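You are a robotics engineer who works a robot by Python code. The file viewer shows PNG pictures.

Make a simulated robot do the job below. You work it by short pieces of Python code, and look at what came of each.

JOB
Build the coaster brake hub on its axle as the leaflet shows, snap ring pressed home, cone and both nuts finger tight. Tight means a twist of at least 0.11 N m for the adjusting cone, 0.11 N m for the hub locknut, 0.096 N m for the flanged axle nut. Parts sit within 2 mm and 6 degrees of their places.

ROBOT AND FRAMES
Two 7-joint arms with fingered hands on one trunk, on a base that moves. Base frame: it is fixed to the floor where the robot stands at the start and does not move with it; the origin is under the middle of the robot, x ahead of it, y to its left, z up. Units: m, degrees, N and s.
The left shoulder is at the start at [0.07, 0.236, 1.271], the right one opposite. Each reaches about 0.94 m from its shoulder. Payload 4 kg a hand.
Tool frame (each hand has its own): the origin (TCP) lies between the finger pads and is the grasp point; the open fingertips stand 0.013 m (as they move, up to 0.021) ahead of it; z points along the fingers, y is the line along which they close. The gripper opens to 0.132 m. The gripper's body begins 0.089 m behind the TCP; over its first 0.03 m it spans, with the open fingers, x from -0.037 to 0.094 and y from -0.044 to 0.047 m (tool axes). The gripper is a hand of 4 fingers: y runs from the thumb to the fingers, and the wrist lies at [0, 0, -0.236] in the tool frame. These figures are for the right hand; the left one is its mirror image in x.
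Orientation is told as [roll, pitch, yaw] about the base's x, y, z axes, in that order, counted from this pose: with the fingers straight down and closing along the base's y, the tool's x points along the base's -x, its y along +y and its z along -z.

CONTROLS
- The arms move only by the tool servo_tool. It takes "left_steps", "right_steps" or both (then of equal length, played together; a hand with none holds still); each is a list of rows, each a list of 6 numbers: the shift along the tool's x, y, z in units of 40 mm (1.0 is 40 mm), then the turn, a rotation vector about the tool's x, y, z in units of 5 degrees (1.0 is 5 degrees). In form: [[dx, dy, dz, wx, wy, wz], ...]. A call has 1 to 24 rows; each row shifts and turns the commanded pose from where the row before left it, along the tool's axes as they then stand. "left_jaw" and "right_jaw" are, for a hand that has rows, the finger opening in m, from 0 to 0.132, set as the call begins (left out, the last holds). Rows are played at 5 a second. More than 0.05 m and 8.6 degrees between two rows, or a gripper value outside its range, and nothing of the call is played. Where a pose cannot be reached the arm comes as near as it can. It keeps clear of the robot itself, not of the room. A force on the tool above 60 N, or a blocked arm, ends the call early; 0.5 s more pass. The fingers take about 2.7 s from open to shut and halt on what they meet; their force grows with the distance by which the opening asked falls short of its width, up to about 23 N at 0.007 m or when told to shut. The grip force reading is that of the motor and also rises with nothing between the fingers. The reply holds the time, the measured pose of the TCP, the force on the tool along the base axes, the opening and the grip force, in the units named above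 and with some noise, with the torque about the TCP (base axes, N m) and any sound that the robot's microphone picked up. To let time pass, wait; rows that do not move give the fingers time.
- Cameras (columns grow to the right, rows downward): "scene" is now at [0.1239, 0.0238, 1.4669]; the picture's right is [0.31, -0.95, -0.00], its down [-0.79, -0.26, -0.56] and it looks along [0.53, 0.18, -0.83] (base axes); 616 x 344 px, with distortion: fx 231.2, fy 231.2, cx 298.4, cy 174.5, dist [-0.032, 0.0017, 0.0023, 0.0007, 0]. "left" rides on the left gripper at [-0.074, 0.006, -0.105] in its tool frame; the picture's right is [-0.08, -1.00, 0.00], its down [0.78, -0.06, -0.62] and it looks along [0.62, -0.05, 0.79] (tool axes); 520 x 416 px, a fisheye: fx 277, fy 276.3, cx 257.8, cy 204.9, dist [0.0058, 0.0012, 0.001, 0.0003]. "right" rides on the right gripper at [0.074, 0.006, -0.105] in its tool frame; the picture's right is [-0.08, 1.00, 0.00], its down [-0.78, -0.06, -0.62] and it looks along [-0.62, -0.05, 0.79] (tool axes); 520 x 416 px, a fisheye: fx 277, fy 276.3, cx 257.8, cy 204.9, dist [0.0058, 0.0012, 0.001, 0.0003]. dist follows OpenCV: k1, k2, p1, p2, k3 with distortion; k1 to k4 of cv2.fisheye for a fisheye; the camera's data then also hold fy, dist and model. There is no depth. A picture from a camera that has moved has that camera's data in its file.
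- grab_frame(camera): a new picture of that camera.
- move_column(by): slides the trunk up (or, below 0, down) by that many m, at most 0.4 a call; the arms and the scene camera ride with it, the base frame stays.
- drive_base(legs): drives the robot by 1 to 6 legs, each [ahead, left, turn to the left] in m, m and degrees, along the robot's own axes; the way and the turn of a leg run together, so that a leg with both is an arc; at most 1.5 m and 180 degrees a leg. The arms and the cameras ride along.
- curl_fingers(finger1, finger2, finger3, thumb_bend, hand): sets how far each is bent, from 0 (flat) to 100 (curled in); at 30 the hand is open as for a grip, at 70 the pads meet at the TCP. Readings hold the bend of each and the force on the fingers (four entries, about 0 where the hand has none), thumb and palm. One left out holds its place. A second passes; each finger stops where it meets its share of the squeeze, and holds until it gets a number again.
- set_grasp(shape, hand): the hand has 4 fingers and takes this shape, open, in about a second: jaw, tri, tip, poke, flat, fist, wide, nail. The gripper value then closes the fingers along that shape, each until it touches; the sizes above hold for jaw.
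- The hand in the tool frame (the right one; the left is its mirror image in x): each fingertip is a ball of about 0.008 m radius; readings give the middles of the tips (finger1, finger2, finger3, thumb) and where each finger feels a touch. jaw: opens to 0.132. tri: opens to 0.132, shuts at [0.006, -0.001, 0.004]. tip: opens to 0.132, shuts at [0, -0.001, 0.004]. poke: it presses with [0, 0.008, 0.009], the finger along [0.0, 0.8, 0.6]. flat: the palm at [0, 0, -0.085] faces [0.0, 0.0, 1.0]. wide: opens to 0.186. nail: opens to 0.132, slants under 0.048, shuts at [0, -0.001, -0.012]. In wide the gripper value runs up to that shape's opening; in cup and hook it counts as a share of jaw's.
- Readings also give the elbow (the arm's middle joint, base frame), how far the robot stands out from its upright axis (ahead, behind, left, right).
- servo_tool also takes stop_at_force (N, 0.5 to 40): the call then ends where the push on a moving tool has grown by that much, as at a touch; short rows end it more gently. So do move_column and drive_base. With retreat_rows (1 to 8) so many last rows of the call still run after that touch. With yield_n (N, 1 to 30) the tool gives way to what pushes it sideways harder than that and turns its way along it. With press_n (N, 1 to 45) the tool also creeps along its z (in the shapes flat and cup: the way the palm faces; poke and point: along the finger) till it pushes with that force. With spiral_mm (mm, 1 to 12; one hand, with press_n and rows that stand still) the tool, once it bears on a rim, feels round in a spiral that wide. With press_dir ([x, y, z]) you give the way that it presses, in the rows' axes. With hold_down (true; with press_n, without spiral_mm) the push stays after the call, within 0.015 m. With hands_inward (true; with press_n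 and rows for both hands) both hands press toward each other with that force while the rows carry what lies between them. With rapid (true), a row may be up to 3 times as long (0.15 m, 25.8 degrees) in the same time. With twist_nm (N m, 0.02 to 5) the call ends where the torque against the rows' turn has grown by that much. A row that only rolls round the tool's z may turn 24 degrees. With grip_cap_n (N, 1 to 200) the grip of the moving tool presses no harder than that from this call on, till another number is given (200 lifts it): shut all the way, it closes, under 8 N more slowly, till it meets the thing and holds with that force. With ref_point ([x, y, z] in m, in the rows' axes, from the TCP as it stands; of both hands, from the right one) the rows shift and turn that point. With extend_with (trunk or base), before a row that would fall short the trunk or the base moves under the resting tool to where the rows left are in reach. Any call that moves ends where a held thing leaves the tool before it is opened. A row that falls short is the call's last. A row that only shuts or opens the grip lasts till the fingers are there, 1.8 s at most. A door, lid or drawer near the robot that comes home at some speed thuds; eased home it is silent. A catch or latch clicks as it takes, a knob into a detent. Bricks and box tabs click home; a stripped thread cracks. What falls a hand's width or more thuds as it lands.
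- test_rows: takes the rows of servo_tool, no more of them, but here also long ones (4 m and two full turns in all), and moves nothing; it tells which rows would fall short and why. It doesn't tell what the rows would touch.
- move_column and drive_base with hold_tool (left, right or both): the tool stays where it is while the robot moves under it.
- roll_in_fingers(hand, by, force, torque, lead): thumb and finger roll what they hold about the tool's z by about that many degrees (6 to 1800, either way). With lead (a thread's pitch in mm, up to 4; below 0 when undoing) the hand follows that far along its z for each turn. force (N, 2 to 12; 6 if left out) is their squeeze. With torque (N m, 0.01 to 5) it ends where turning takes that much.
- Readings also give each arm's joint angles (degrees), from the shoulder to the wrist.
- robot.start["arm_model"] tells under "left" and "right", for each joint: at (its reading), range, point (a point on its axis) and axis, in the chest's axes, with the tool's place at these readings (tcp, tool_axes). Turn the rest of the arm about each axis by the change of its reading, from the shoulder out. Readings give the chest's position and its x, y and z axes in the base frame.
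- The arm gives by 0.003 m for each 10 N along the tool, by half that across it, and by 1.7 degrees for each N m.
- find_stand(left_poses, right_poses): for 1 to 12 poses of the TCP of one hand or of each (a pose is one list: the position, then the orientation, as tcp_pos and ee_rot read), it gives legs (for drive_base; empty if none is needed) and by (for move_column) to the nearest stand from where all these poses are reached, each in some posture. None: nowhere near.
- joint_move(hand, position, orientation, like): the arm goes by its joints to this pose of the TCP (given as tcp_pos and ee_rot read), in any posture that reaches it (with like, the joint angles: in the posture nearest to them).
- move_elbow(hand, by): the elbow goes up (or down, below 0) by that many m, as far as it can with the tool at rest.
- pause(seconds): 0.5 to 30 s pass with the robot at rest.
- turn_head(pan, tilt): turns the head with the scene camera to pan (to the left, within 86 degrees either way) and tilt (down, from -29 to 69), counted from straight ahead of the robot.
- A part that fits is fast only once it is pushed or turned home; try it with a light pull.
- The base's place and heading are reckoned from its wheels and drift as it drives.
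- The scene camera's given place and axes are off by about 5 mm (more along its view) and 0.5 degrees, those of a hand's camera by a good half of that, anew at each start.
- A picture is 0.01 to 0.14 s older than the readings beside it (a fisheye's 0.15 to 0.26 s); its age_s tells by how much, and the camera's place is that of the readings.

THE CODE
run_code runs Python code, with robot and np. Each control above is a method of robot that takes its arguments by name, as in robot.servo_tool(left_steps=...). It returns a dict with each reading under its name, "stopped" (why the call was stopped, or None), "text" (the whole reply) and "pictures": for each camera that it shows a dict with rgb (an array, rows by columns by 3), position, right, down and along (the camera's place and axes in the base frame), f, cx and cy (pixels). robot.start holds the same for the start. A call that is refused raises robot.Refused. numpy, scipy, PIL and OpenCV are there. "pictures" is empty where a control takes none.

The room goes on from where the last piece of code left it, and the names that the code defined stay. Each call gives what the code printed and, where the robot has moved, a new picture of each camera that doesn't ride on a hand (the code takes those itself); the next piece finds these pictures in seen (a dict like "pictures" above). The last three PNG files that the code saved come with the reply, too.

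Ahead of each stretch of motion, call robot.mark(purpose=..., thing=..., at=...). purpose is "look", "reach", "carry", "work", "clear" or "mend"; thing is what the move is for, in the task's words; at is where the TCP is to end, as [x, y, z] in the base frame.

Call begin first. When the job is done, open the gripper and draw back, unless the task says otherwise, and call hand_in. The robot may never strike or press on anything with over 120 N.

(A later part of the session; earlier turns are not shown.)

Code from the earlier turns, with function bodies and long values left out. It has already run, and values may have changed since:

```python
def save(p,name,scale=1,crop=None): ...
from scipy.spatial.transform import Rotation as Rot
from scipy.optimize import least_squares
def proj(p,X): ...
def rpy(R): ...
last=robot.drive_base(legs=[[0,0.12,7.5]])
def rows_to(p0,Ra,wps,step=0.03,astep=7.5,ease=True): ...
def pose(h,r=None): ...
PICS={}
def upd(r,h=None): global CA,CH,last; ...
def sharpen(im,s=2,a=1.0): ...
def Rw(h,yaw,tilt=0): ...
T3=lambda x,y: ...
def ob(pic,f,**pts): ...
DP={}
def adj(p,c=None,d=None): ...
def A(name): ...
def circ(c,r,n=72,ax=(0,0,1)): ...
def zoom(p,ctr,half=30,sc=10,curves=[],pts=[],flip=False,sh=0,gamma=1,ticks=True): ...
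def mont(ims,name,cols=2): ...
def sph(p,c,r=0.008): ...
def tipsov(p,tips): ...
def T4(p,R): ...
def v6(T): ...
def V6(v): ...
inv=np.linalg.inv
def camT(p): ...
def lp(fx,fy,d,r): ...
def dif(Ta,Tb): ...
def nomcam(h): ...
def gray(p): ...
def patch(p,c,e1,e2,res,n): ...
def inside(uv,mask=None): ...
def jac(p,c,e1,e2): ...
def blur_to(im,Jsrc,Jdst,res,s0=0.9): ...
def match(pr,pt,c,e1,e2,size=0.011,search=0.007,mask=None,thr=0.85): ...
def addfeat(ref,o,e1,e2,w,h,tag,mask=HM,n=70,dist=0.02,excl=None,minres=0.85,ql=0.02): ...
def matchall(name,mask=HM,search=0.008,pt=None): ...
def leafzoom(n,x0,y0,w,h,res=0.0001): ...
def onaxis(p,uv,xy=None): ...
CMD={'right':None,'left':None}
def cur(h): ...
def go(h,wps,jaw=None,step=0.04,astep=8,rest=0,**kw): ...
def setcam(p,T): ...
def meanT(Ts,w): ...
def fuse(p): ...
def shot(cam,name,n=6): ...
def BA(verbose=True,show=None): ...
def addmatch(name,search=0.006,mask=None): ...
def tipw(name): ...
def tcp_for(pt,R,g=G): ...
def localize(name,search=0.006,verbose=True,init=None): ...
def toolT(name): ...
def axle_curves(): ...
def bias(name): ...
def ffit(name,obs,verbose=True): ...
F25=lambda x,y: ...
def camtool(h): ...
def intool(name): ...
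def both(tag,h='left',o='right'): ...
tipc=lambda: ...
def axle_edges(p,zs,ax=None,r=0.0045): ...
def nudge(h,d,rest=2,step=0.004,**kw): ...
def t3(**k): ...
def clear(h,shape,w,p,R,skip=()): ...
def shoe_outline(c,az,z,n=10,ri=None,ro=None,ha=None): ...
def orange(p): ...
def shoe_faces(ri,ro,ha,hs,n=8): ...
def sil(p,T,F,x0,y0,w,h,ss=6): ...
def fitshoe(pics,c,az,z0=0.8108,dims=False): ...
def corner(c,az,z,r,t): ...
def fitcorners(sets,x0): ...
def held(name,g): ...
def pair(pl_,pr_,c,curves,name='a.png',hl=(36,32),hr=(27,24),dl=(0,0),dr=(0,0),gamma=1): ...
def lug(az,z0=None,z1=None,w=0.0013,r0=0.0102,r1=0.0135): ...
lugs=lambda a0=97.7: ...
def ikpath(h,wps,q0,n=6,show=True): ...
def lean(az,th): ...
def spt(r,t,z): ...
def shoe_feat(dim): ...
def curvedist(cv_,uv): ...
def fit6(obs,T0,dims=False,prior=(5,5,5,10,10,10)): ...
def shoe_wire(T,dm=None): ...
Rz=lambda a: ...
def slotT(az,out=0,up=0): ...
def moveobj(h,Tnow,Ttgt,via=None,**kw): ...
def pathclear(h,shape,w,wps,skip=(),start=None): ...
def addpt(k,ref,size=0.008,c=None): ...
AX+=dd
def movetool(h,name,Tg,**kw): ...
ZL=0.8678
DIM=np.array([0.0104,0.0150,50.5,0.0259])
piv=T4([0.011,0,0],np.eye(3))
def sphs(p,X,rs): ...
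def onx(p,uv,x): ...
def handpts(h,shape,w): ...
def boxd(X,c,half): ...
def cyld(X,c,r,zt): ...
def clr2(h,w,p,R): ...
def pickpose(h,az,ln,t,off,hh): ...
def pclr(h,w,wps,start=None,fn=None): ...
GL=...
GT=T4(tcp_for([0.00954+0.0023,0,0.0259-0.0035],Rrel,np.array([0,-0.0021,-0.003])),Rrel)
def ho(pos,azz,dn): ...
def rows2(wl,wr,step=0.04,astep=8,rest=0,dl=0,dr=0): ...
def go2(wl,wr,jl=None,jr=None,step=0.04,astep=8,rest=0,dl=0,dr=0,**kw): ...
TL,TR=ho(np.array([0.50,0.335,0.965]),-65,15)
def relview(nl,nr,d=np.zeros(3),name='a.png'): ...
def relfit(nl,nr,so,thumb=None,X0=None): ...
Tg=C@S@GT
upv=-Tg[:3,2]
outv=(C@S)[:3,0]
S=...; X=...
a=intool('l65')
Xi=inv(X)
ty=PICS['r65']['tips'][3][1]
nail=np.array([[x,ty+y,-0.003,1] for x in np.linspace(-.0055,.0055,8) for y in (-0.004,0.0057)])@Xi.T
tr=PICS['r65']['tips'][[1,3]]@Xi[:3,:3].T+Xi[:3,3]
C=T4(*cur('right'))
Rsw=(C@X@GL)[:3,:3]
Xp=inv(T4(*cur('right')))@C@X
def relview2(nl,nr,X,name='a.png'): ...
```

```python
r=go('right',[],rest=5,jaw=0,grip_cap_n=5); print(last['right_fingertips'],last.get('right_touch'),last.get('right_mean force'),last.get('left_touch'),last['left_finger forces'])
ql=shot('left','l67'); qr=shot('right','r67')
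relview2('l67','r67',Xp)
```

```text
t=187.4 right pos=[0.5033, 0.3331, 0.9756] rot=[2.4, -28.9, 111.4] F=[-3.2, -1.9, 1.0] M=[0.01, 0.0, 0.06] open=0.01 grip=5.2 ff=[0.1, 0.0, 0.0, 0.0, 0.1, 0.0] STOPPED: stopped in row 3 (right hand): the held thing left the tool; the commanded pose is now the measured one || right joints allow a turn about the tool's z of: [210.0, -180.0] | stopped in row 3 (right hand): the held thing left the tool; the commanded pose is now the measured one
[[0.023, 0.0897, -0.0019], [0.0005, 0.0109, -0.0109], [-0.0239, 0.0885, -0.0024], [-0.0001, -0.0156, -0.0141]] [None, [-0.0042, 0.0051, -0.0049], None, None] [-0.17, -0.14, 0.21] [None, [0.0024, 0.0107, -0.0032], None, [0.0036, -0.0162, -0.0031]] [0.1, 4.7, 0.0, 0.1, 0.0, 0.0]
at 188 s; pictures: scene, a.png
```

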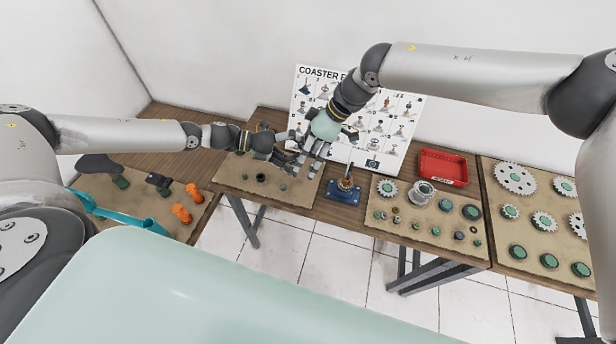

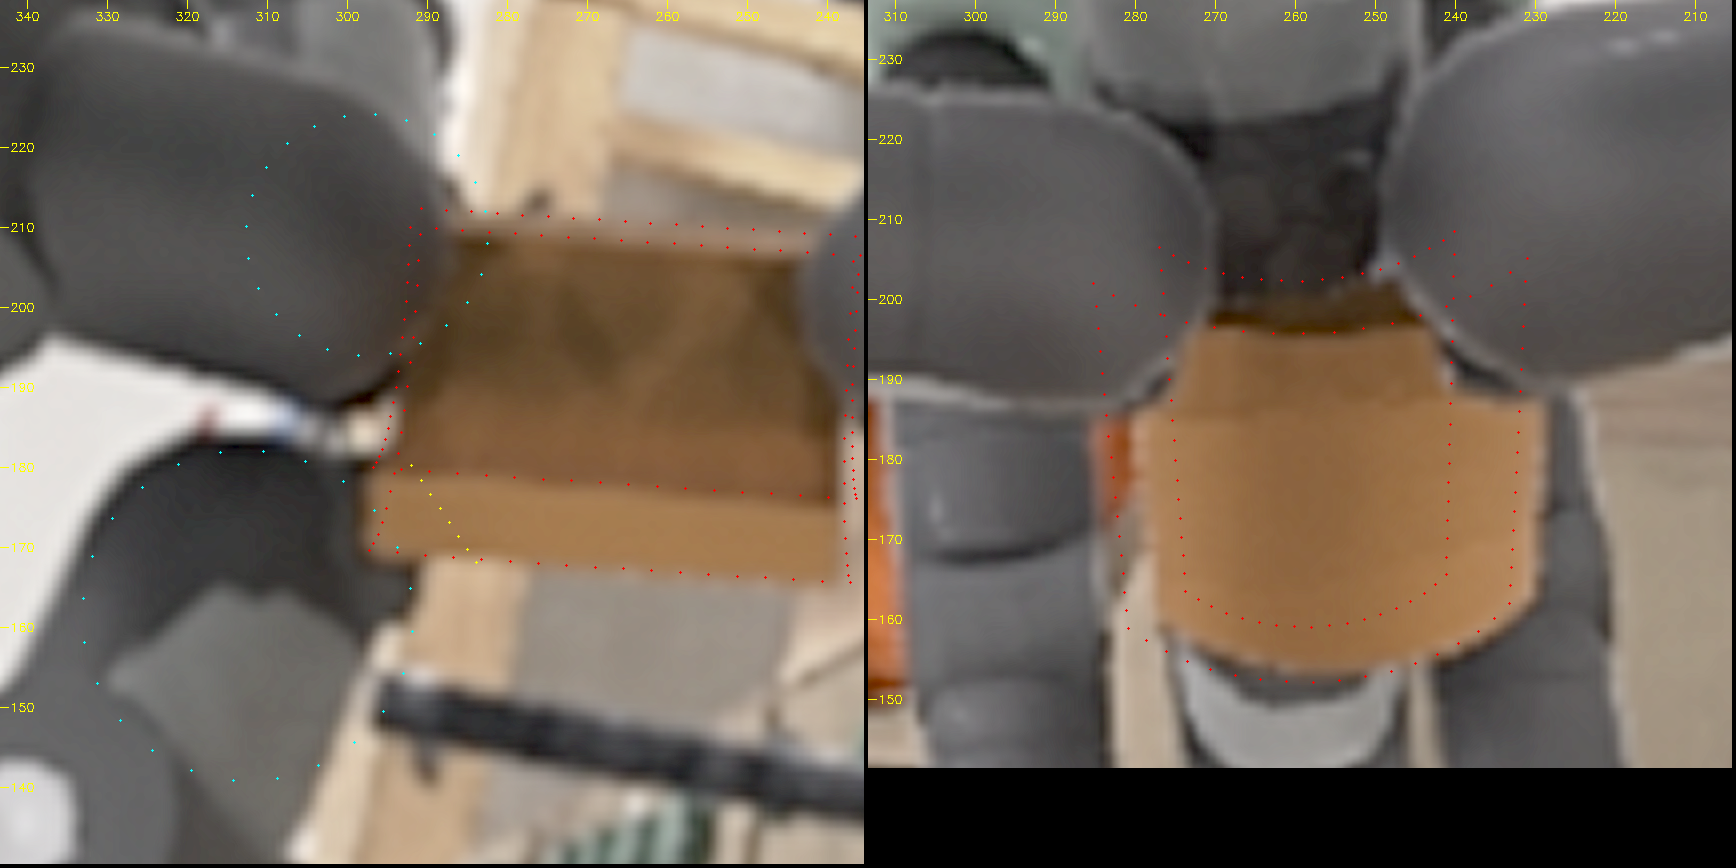

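```python
robot.mark(purpose='mend',thing='fallen brake shoe',at=list(map(float,pose('right')[0])))
p0,R_=cur('right'); d=Rsw@np.array([-0.0013,0.0,-0.002])
rows=[[0.]*6]*2+rows_to(p0,R_,[(p0+d,R_,0.0013)])+[[0.]*6]*2
r=upd(robot.servo_tool(right_steps=rows,right_jaw=0.029),'right'); CMD['right']=T4(p0+d,R_)
print(last['right_fingertips'],last.get('right_touch'),last.get('left_touch'),last['left_finger forces'])
ql=shot('left','l68'); qr=shot('right','r68')
Xq=T4(-(R_.T@(Rsw@np.array([0,0,-0.001]))),np.eye(3))@Xp
relview2('l68','r68',Xq)
```

```text
t=189.6 right pos=[0.5009, 0.3336, 0.9742] rot=[2.4, -28.9, 111.4] F=[0.4, 0.0, -0.1] M=[-0.01, 0.02, 0.01] open=0.0298 grip=0.1 ff=[0.1, 0.0, 0.0, 0.1, 0.0, 0.1] || right joints allow a turn about the tool's z of: [210.0, -180.0]
[[0.0226, 0.102, -0.0118], [0.0001, 0.0229, -0.0113], [-0.0232, 0.1022, -0.0118], [0.0002, -0.0242, -0.0125]] None [None, [0.0019, 0.0115, -0.0034], None, [0.0035, -0.0151, -0.0036]] [0.0, 4.4, 0.0, 0.0, 4.1, 0.0]
at 190 s; pictures: scene, a.png
```

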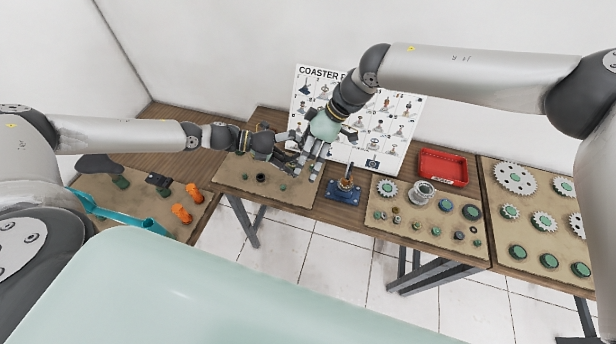

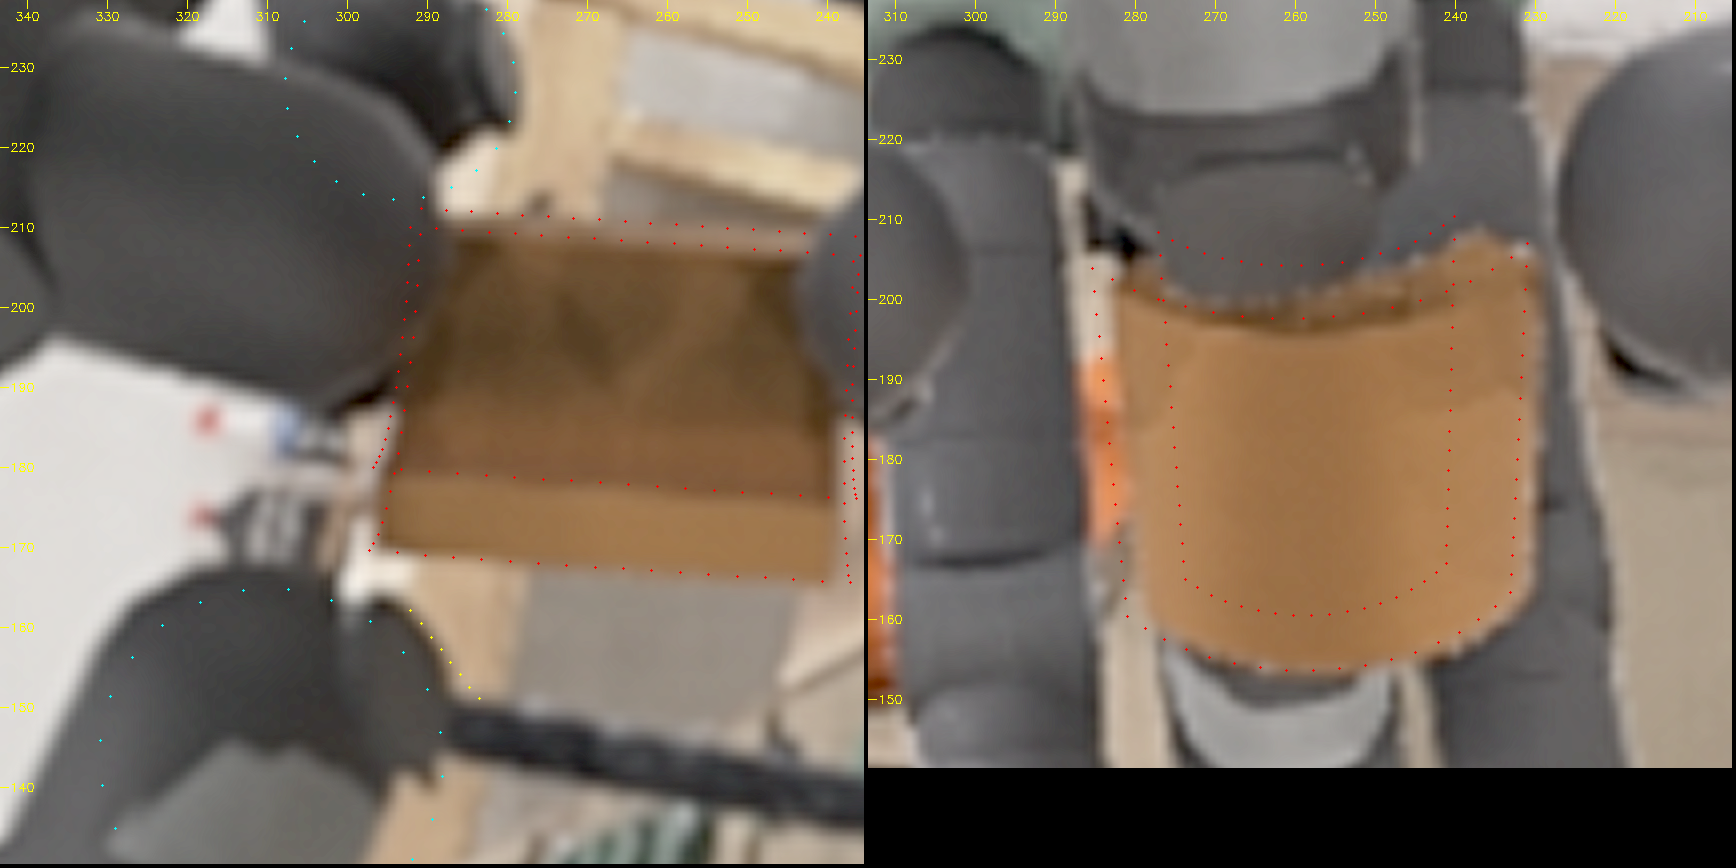

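```python
nudge('right',Rsw@np.array([0.0,0.0012,-0.0014]),rest=2,step=0.001)
ql=shot('left','l69'); qr=shot('right','r69')
Xq=T4(-(R_.T@(Rsw@np.array([0,0,-0.002]))),np.eye(3))@Xp
relview2('l69','r69',Xq)
```

```text
t=190.5 right pos=[0.5024, 0.3352, 0.9723] rot=[2.4, -28.9, 111.4] F=[0.2, 0.6, 0.2] M=[0.05, 0.05, -0.02] open=0.0298 grip=0.1 ff=[0.0, 0.1, 0.0, 0.0, 0.0, 0.0] || right joints allow a turn about the tool's z of: [210.0, -180.0]
   read-cmd [-1.1 -0.2 -0.2  0.   0.   0. ]
at 191 s; pictures: scene, a.png
```

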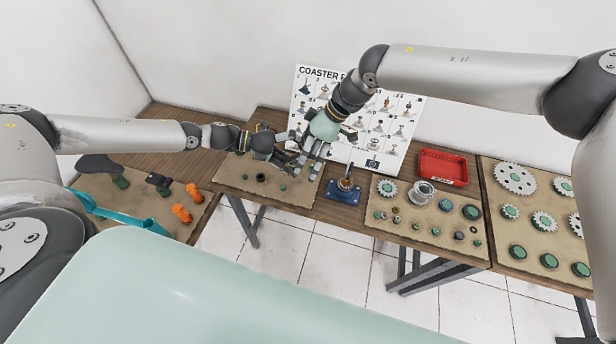

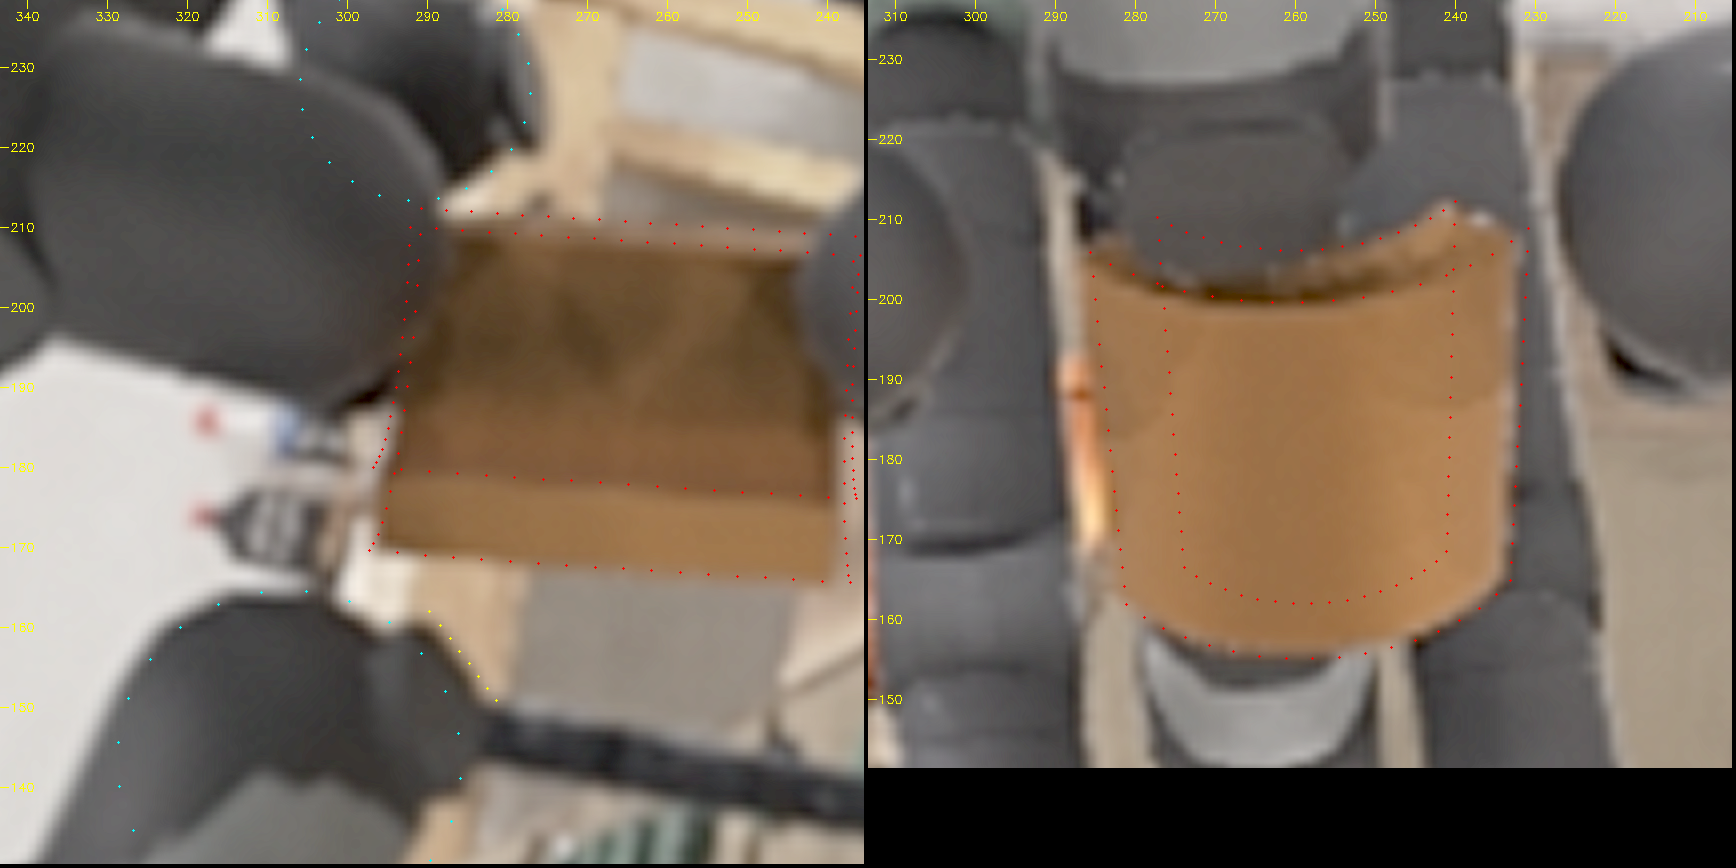

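```python
r=go('right',[],rest=4,jaw=0,grip_cap_n=4); print(last['right_fingertips'],last.get('right_touch'),last.get('right_mean force'),last.get('left_touch'),last['left_finger forces'])
ql=shot('left','l70'); qr=shot('right','r70')
relview2('l70','r70',Xq)
```

```text
t=192.3 right pos=[0.5025, 0.335, 0.9724] rot=[2.4, -28.9, 111.4] F=[-0.6, -0.4, -0.1] M=[0.03, -0.02, 0.02] open=0.0169 grip=3.9 ff=[0.0, 4.0, 0.0, 0.1, 3.4, 0.1] || right joints allow a turn about the tool's z of: [210.0, -180.0]
   read-cmd [-1.  -0.4 -0.1  0.   0.   0. ]
[[0.0227, 0.0898, -0.0016], [0.0002, 0.0144, -0.0111], [-0.0224, 0.0905, -0.0021], [-0.0003, -0.0203, -0.0134]] [None, [-0.0032, 0.0098, -0.0044], None, [-0.0019, -0.0137, -0.0036]] [-0.11, -0.38, 0.24] [None, [0.0023, 0.0107, -0.0031], None, [0.0035, -0.015, -0.0028]] [0.0, 4.9, 0.0, 0.0, 4.4, 0.0]
at 192 s; pictures: scene, a.png
```

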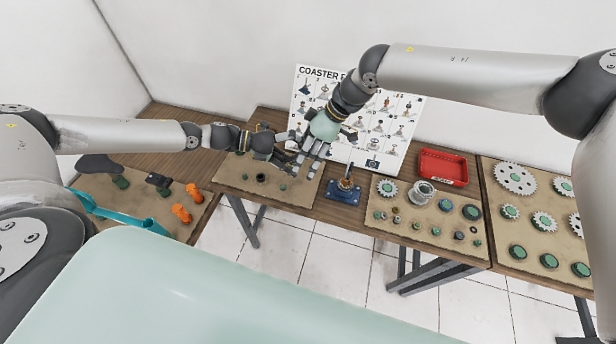

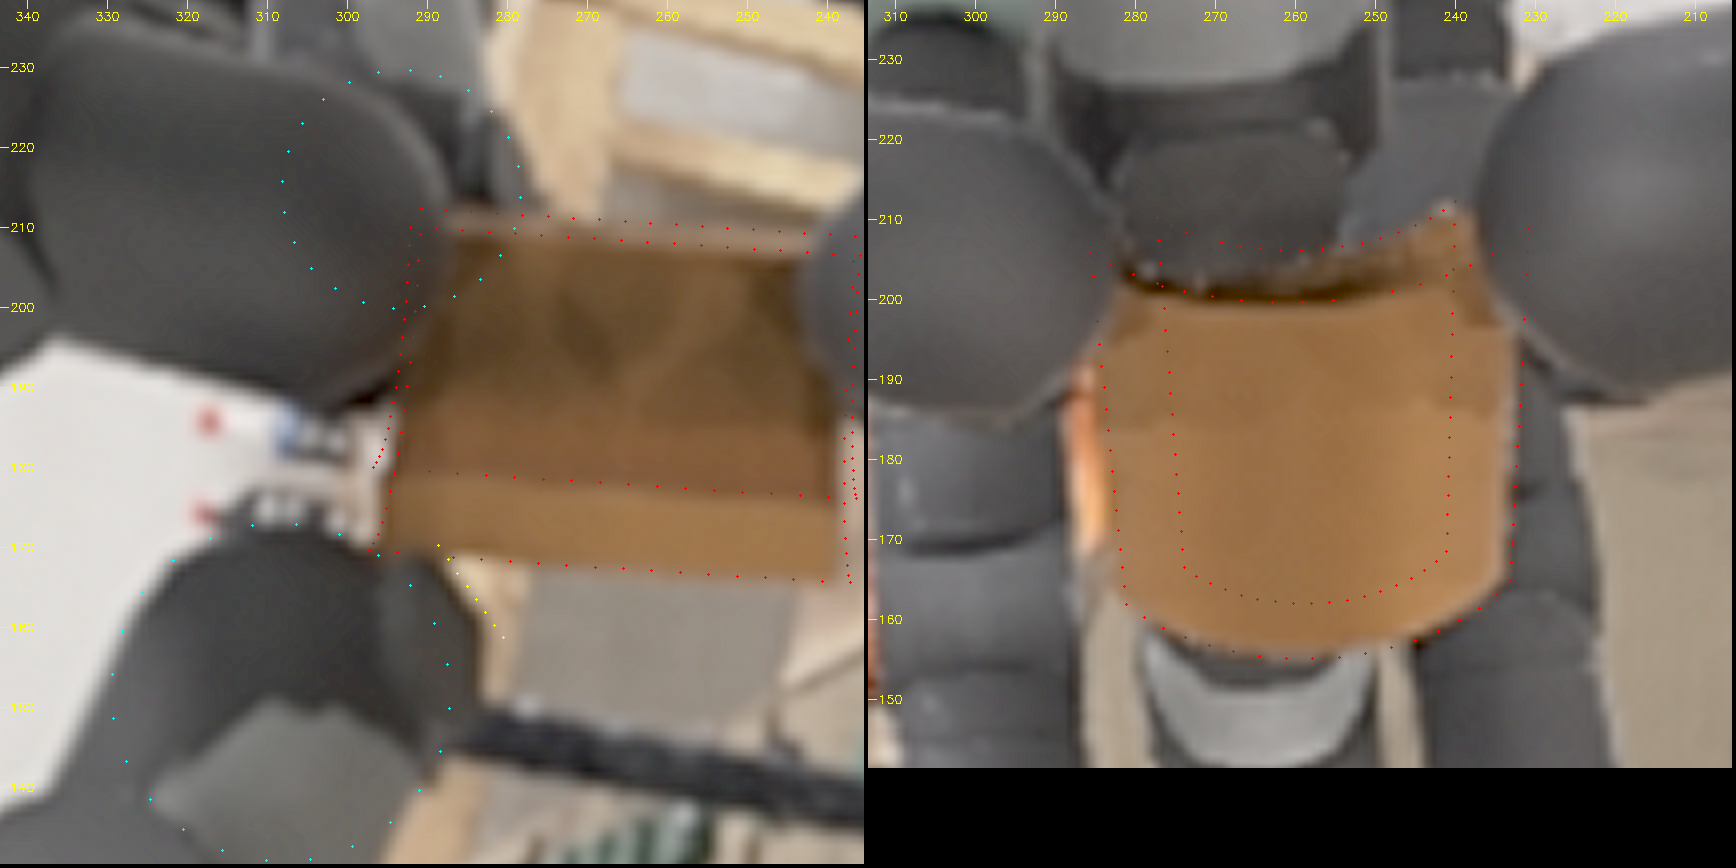

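```python
pL,RL=cur('left')
robot.mark(purpose='clear',thing='fallen brake shoe',at=list(map(float,pL-RL[:,2]*0.03)))
go('left',[],jaw=0.028,rest=2); print(last.get('right_touch'),last['right_finger forces'])
go('left',[(pL-RL[:,2]*0.03,RL,0.01)],rest=2); print(last.get('right_touch'),last['right_finger forces'],last['right_opening'])
ql=shot('left','l71'); qr=shot('right','r71')
Sx=Xq@GL; b=intool('r71')
mont([zoom(ql,(275,150),(54,54),8,flip=True,sh=.7,gamma=.7),zoom(b,(260,190),(42,42),10,[shoe_wire(Sx)],flip=True,sh=.7,gamma=.7)],'a.png')
```

```text
t=193.9 left pos=[0.5012, 0.3348, 0.9657] rot=[-74.8, 0.3, 25.3] F=[0.5, 0.7, 0.3] M=[0.0, -0.03, -0.02] open=0.0272 grip=0.1 ff=[0.0, 0.0, 0.1, 0.1, 0.0, 0.0] || left joints allow a turn about the tool's z of: [60.0, -300.0]
   read-cmd [ 1.2 -0.2  0.7  0.1  0.4  0.3]
[None, [-0.0031, 0.0096, -0.0034], None, [-0.0033, -0.0138, -0.0031]] [0.0, 3.3, 0.1, 0.0, 3.3, 0.1]
t=195.0 left pos=[0.4897, 0.3609, 0.9722] rot=[-74.8, 0.3, 25.3] F=[-0.7, -0.1, 0.5] M=[0.01, 0.0, -0.01] open=0.0271 grip=0.1 ff=[0.0, 0.0, 0.0, 0.0, 0.0, 0.0] || left joints allow a turn about the tool's z of: [60.0, -300.0]
   read-cmd [ 1.9 -0.4 -0.6  0.1  0.4  0.3]
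[None, [-0.0032, 0.0104, -0.0036], None, [-0.0022, -0.0138, -0.0038]] [0.0, 3.4, 0.1, 0.0, 3.3, 0.1] 0.017
at 195 s; pictures: scene, a.png
```

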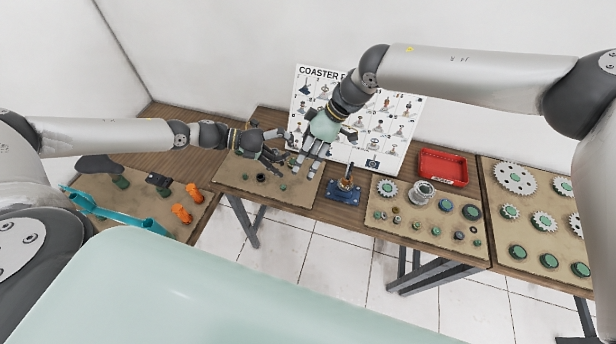

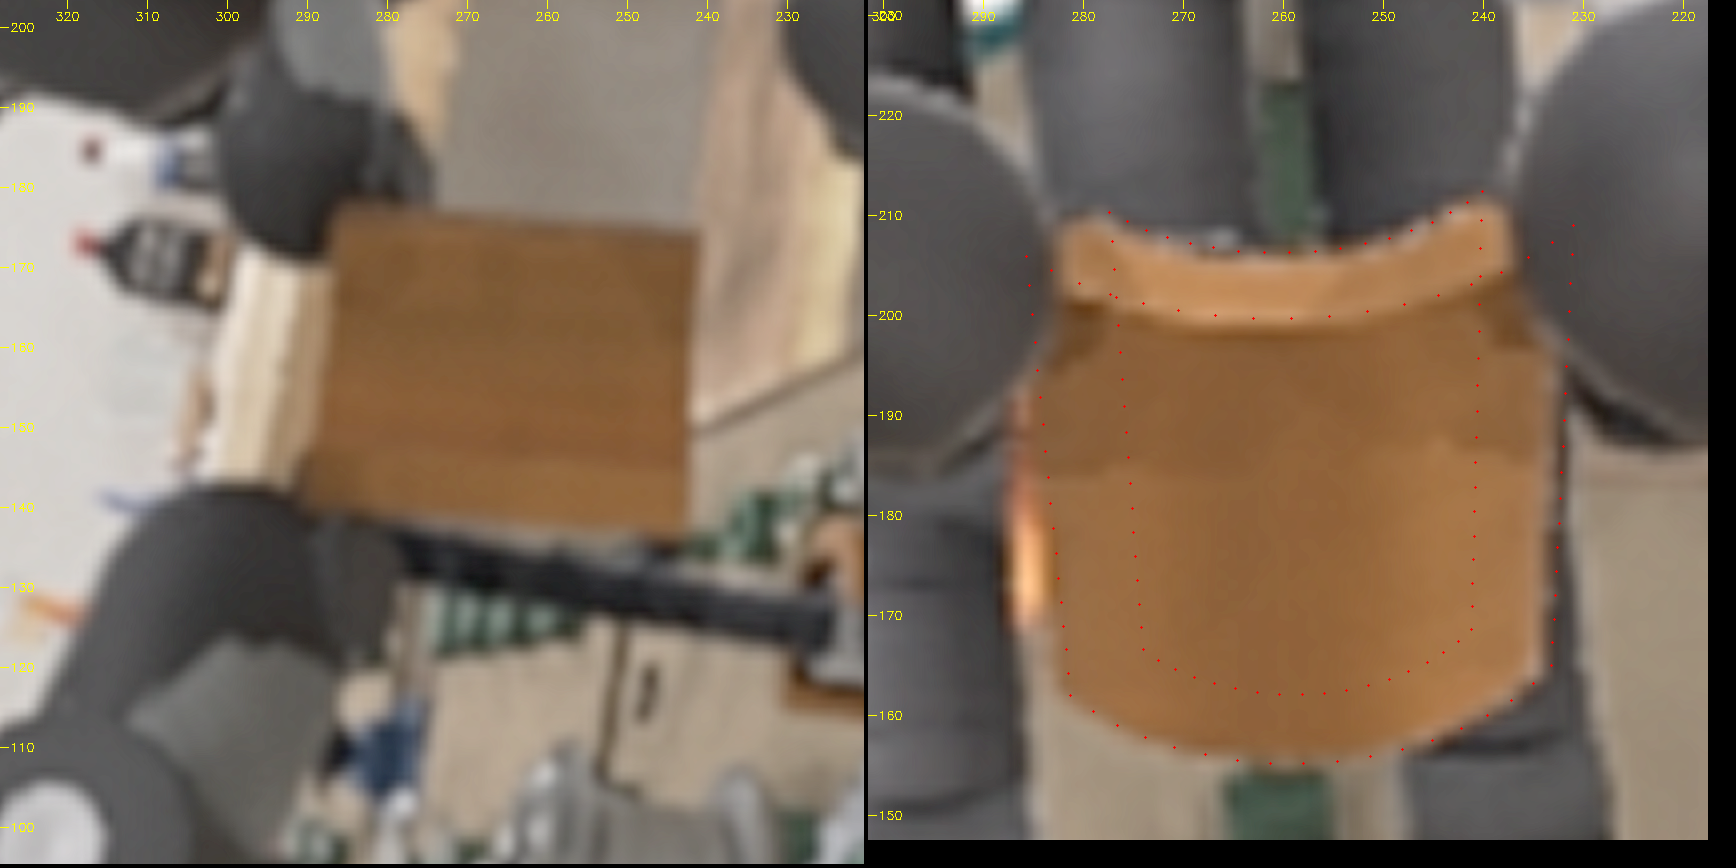

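```python
G3,dm=fit6([(b,[('ti+',(239.7,211.5)),('ti-',(278.5,210)),('ti',(260,205.5)),('ti',(250,207)),('ti',(270,206.3)),('to',(260,199)),('to',(247,201)),('to',(273,200)),('bo+',(233.8,163.5)),('bo-',(282.5,161)),('bo',(260,155)),('bo',(247,157)),('bo',(272,156.5)),('vo+',(232.7,188)),('vo-',(285,186))])],Sx,prior=(0.7,2,0.7,1.5,1.5,1.5))
F=shoe_feat(DIM)
for k in ['to+','to-']: print(k,(G3[:3,:3]@F[k][0]+G3[:3,3]).round(4))
print(dif(inv(G3),GT).round(1))
Tg=slotT(37.7,0.005,0.016)@inv(G3); Rs=Tg[:3,:3]; ph=Tg[:3,3]; print(ph,rpy(Rs))
pL,RL=cur('left'); pR,RR=cur('right')
wr=[(np.array([0.518,0.29,1.02]),Rw('right',135,24),0.03),(np.r_[ph[:2]+[0.012,0.012],1.02],Rs,0.03),(ph+[0.004,0.003,0.03],Rs,0.025),(ph,Rs,0.008)]
Ro=Rw('left',102,24); po=np.array([0.50,0.315,0.915])
wl=[(pL+[-0.01,0.03,0],RL,0.015),(po+[0,0.03,0.02],Ro),(po,Ro,0.012)]
print(pathclear('right','nail',0.017,wr),pathclear('left','nail',0.028,wl),clear('left','tip',0.132,po,Ro))
a_,b_=rows2(wl,wr,dl=4); print(len(a_)); ikpath('right',[(pR,RR)]+[w[:2] for w in wr],last['right_joint angles']); ikpath('left',[(pL,RL)]+[w[:2] for w in wl],last['left_joint angles'])
print(robot.test_rows(left_steps=a_[:24],right_steps=b_[:24])['text'])
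```

```text
fit [ 0.35 -0.49 -0.04 -0.2   0.05 -0.56] rms px 0.4 sd [0.48 0.13 0.4  0.55 0.65 1.2 ]
to+ [-0.0032 -0.0132 -0.0078]
to- [-0.0035  0.0099 -0.0078]
[-0.4  0.5 -2.   0.3 -0.   0.6]
[0.5356 0.2012 0.9013] [  -0.2629  -15.9869 -141.6525]
[(0.055, 'axle'), (0.047, 'axle'), (0.015, 'axle'), (0.011, 'axle')] [(0.037, 'driver'), (0.047, 'clutch'), (0.09, 'pegTall')] (0.07, 'pegTall')
24
   [0.518 0.29  1.02 ] [ 109.   -2. -119.   66.  -55.   50.  -57.] 0.0 21 [ 0.42 -0.02  1.37]
   [0.548 0.213 1.02 ] [ 114.  -19. -141.   54.  -70.   62. -147.] 0.3 4 [0.38 0.07 1.38]
   [0.54  0.204 0.931] [ 103.  -16. -135.   54.  -71.   48. -145.] 0.3 4 [0.4  0.06 1.33]
   [0.536 0.201 0.901] [  99.  -15. -134.   53.  -70.   44. -145.] 0.3 4 [0.41 0.05 1.31]
   [0.478 0.391 0.973] [  24.   71.  -45.  103.  -25.   37. -133.] 0.0 39 [0.06 0.69 1.16]
   [0.5   0.345 0.935] [  98.   49. -111.  107.  -51.    9.  -19.] 0.0 27 [0.25 0.64 1.3 ]
   [0.5   0.315 0.915] [  95.   46. -110.  106.  -50.    6.  -17.] 0.0 27 [0.26 0.63 1.29]
every row is in reach
left fingertips at the last pose, as now bent (base frame): [[0.397, 0.304, 0.918], [0.48, 0.311, 0.926], [0.412, 0.265, 0.936], [0.522, 0.327, 0.927]]
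right fingertips at the last pose, as now bent (base frame): [[0.609, 0.145, 0.896], [0.547, 0.191, 0.911], [0.574, 0.117, 0.909], [0.525, 0.219, 0.912]]
at 195 s; pictures: scene
```

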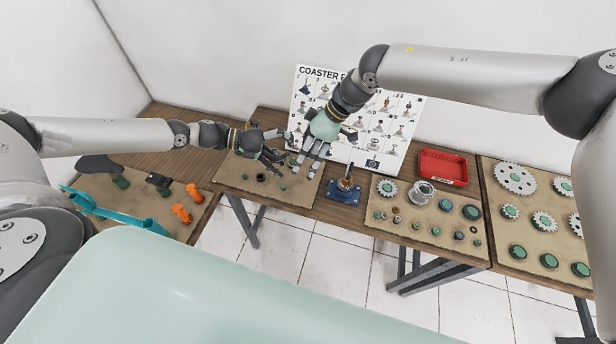

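```python
wr[1]=(np.r_[ph[:2]+[0.012,0.012],1.015],Rw('right',205,11),0.03)
print(pathclear('right','nail',0.017,wr))
robot.mark(purpose='carry',thing='fallen brake shoe',at=list(map(float,(slotT(37.7)@inv(G3))[:3,3])))
go2(wl,wr,dl=4,rest=1); print(last.get('right_touch'))
upd(robot.set_grasp(shape='tip',hand='left'),'left')
shot('left','l72'); shot('right','r72')
pl_=localize('l72'); pr_=localize('r72')
save(pl_['rgb'][::-1,::-1],'b.png',2);save(pr_['rgb'][::-1,::-1],'c.png',2)
Ts=toolT('r72')@G3; print(v6(inv(slotT(37.7))@Ts).round(1))
pair(pl_,pr_,np.r_[AX[:2],0.89],[shoe_wire(Ts),shoe_wire(slotT(157.7)),shoe_wire(slotT(277.7))],hl=(31,34),hr=(55,55),gamma=0.8)
```

```text
[(0.055, 'axle'), (0.046, 'axle'), (0.015, 'axle'), (0.011, 'axle')]
t=200.3 left pos=[0.5015, 0.3143, 0.9163] rot=[0.3, 24.0, 110.2] F=[0.4, -0.4, -0.3] M=[-0.02, 0.01, -0.04] open=0.0271 grip=0.1 ff=[0.1, 0.0, 0.0, 0.0, 0.0, 0.0] || left joints allow a turn about the tool's z of: [160.0, -200.0] | right joints allow a turn about the tool's z of: [320.0, -40.0]
t=200.3 right pos=[0.5348, 0.1997, 0.9009] rot=[-0.2, -15.9, -141.6] F=[-0.2, -0.4, 0.4] M=[0.0, 0.04, -0.04] open=0.017 grip=4.3 ff=[0.0, 3.0, 0.1, 0.1, 3.1, 0.1] || left joints allow a turn about the tool's z of: [160.0, -200.0] | right joints allow a turn about the tool's z of: [320.0, -40.0]
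t=200.6 left pos=[0.5014, 0.3145, 0.9165] rot=[0.3, 24.0, 110.2] F=[0.5, -0.2, 0.2] M=[0.0, 0.0, -0.03] open=0.0271 grip=0.1 ff=[0.1, 0.0, 0.0, 0.1, 0.0, 0.0] || left joints allow a turn about the tool's z of: [160.0, -200.0] | right joints allow a turn about the tool's z of: [320.0, -40.0]
t=200.6 right pos=[0.5346, 0.2002, 0.9009] rot=[-0.2, -15.9, -141.6] F=[0.5, -0.2, 0.4] M=[0.01, 0.0, -0.01] open=0.017 grip=3.8 ff=[0.0, 3.0, 0.1, 0.0, 3.1, 0.1] || left joints allow a turn about the tool's z of: [160.0, -200.0] | right joints allow a turn about the tool's z of: [320.0, -40.0]
   read-cmd left [ 1.4 -0.5  1.5 -0.1  0.3  0.4]
   read-cmd right [-1.  -1.  -0.4  0.  -0.1  0.1]
[None, [-0.0027, 0.0095, -0.0044], None, [-0.0019, -0.0142, -0.0043]]
t=201.5 left pos=[0.5015, 0.3145, 0.9167] rot=[0.3, 24.0, 110.2] F=[-0.7, -0.6, 0.6] M=[-0.03, 0.0, -0.03] open=0.129 grip=0.1 ff=[0.0, 0.1, 0.0, 0.0, 0.0, 0.1] 
l72 31 [ 2.12 -0.31 -1.07 -0.13  0.09  0.13] +- [0.14 0.13 0.15 0.03 0.04 0.04] med 0.19
r72 5 [-0.89  0.48 -1.47 -0.02  0.04 -0.09] +- [0.27 0.26 0.22 0.15 0.12 0.07] med 0.21
[ 4.2  0.8 14.4 -0.  -0.  -0.1]
at 202 s; pictures: scene, b.png, c.png, a.png
```

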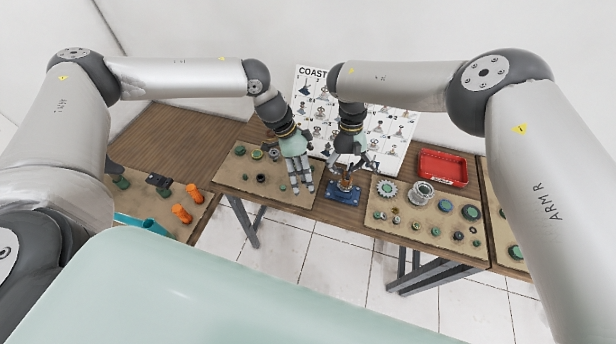

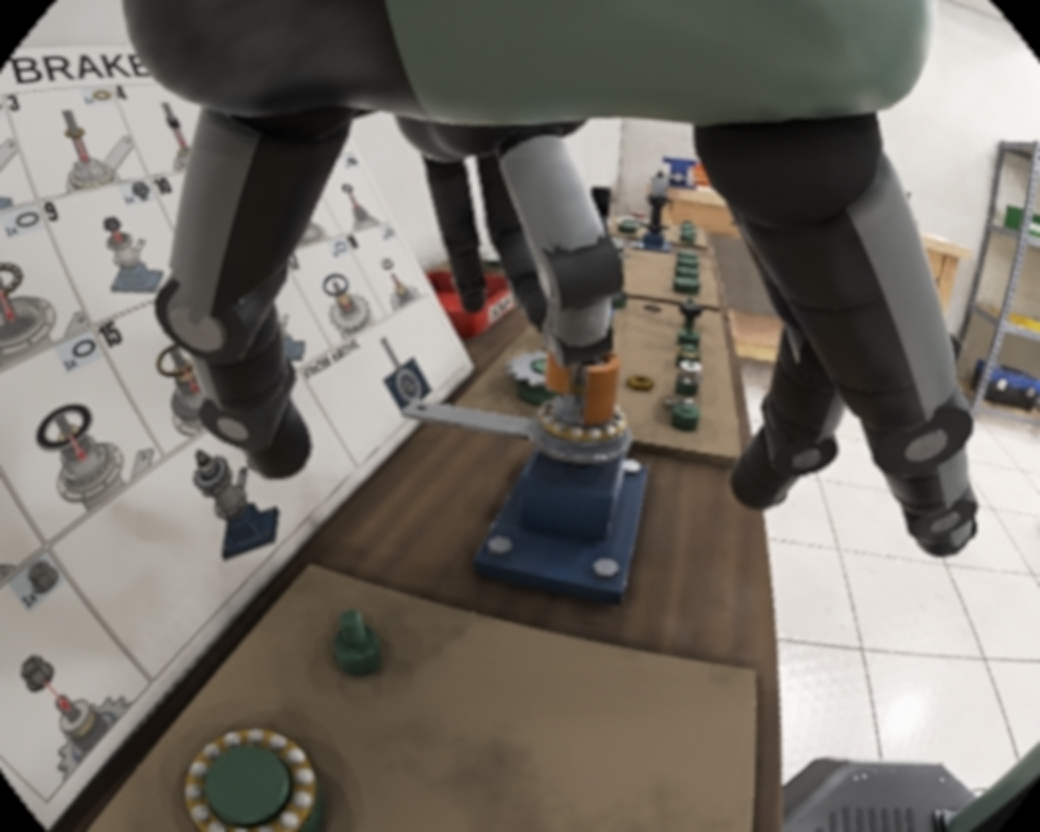

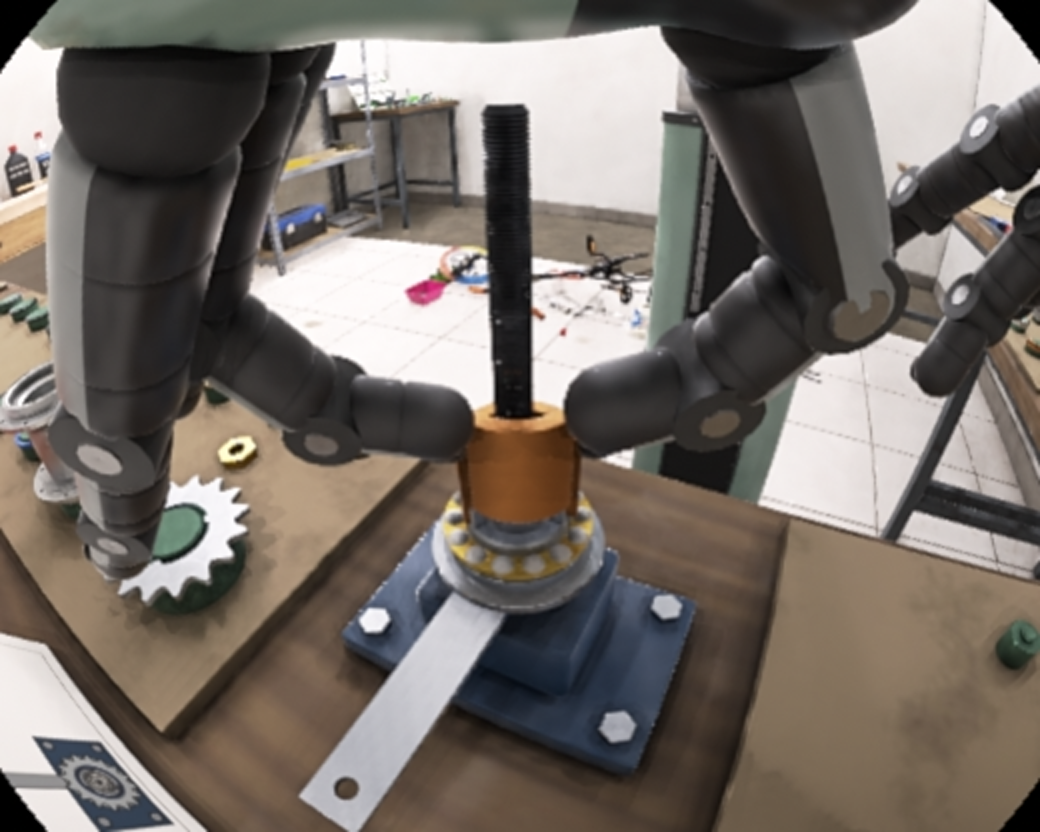

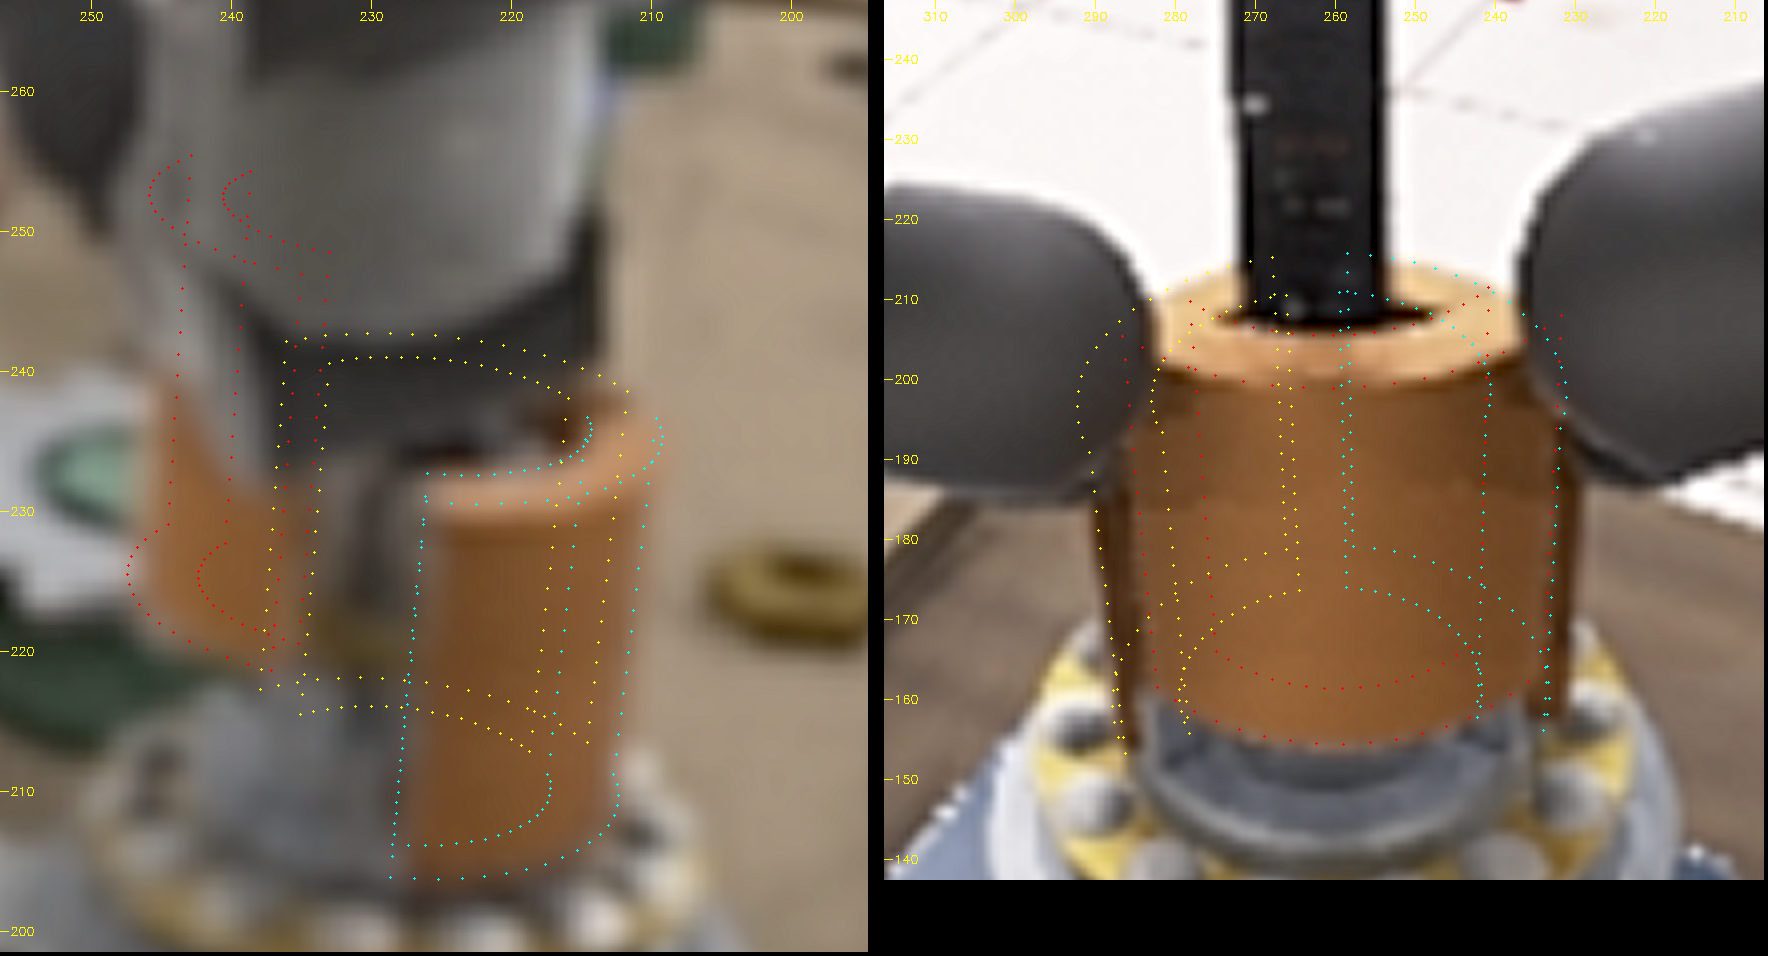

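```python
print(last['right_joint angles'])
def slotTT(az,out,up,tl,lat=0): return slotT(az,out,up)@T4([0,lat,0],np.eye(3))@piv@T4([0,0,0],Rot.from_euler('y',tl,degrees=True).as_matrix())@inv(piv)
def foot(Ts,az=37.7): X_=inv(slotT(az))@Ts; return np.r_[((X_@[0.011,0,0,1])[:3]-[0.011,0,0])*1000,np.degrees(Rot.from_matrix(X_[:3,:3]).as_rotvec())].round(1)
Ts[:3,3]-=Rz(37.7)@[0.0004,0,0]; G3=inv(toolT('r72'))@Ts
moveobj('right',Ts,slotTT(37.7,0.0008,0.006,1.8),rest=2,step=0.003)
def both2(tag):
    shot('left','l'+tag); shot('right','r'+tag)
    prev=[n for n in PICS if PICS[n].get('cam')=='left' and n in DP and n!='l'+tag][-1]
    return localize('l'+tag,init=DP[prev]),localize('r'+tag)
pl_,pr_=both2('73'); Ts=toolT('r73')@G3; print(foot(Ts),last.get('right_touch'),last['right_joint angles'])
pair(pl_,pr_,np.r_[AX[:2],0.884],[shoe_wire(Ts),circ(np.r_[AX[:2],ZL],0.0127,60)],hl=(27,27),hr=(44,44),gamma=0.8)
```

```text
[101.0, -14.5, -135.4, 56.6, -66.7, 44.8, -141.4]
t=202.9 right pos=[0.5331, 0.2001, 0.8935] rot=[0.0, -17.9, -141.7] F=[-0.4, -0.6, -0.5] M=[0.01, -0.02, 0.0] open=0.017 grip=4.4 ff=[0.1, 3.0, 0.1, 0.0, 3.1, 0.0] || right joints allow a turn about the tool's z of: [330.0, -40.0]
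   read-cmd [-1.   1.   0.6 -0.3 -0.1 -0. ]
l73 29 [ 2.15 -0.15 -1.14 -0.14  0.08  0.11] +- [0.15 0.13 0.16 0.03 0.04 0.04] med 0.16
r73 5 [-0.46  0.99 -0.68  0.02 -0.08 -0.07] +- [0.24 0.23 0.21 0.15 0.12 0.07] med 0.23
[ 1.9  0.6  7.1 -0.1  1.7 -0. ] [None, [-0.0029, 0.0104, -0.0038], None, [-0.0017, -0.0132, -0.0036]] [99.4, -17.1, -138.8, 52.7, -67.0, 48.4, -143.1]
at 203 s; pictures: scene, a.png
```

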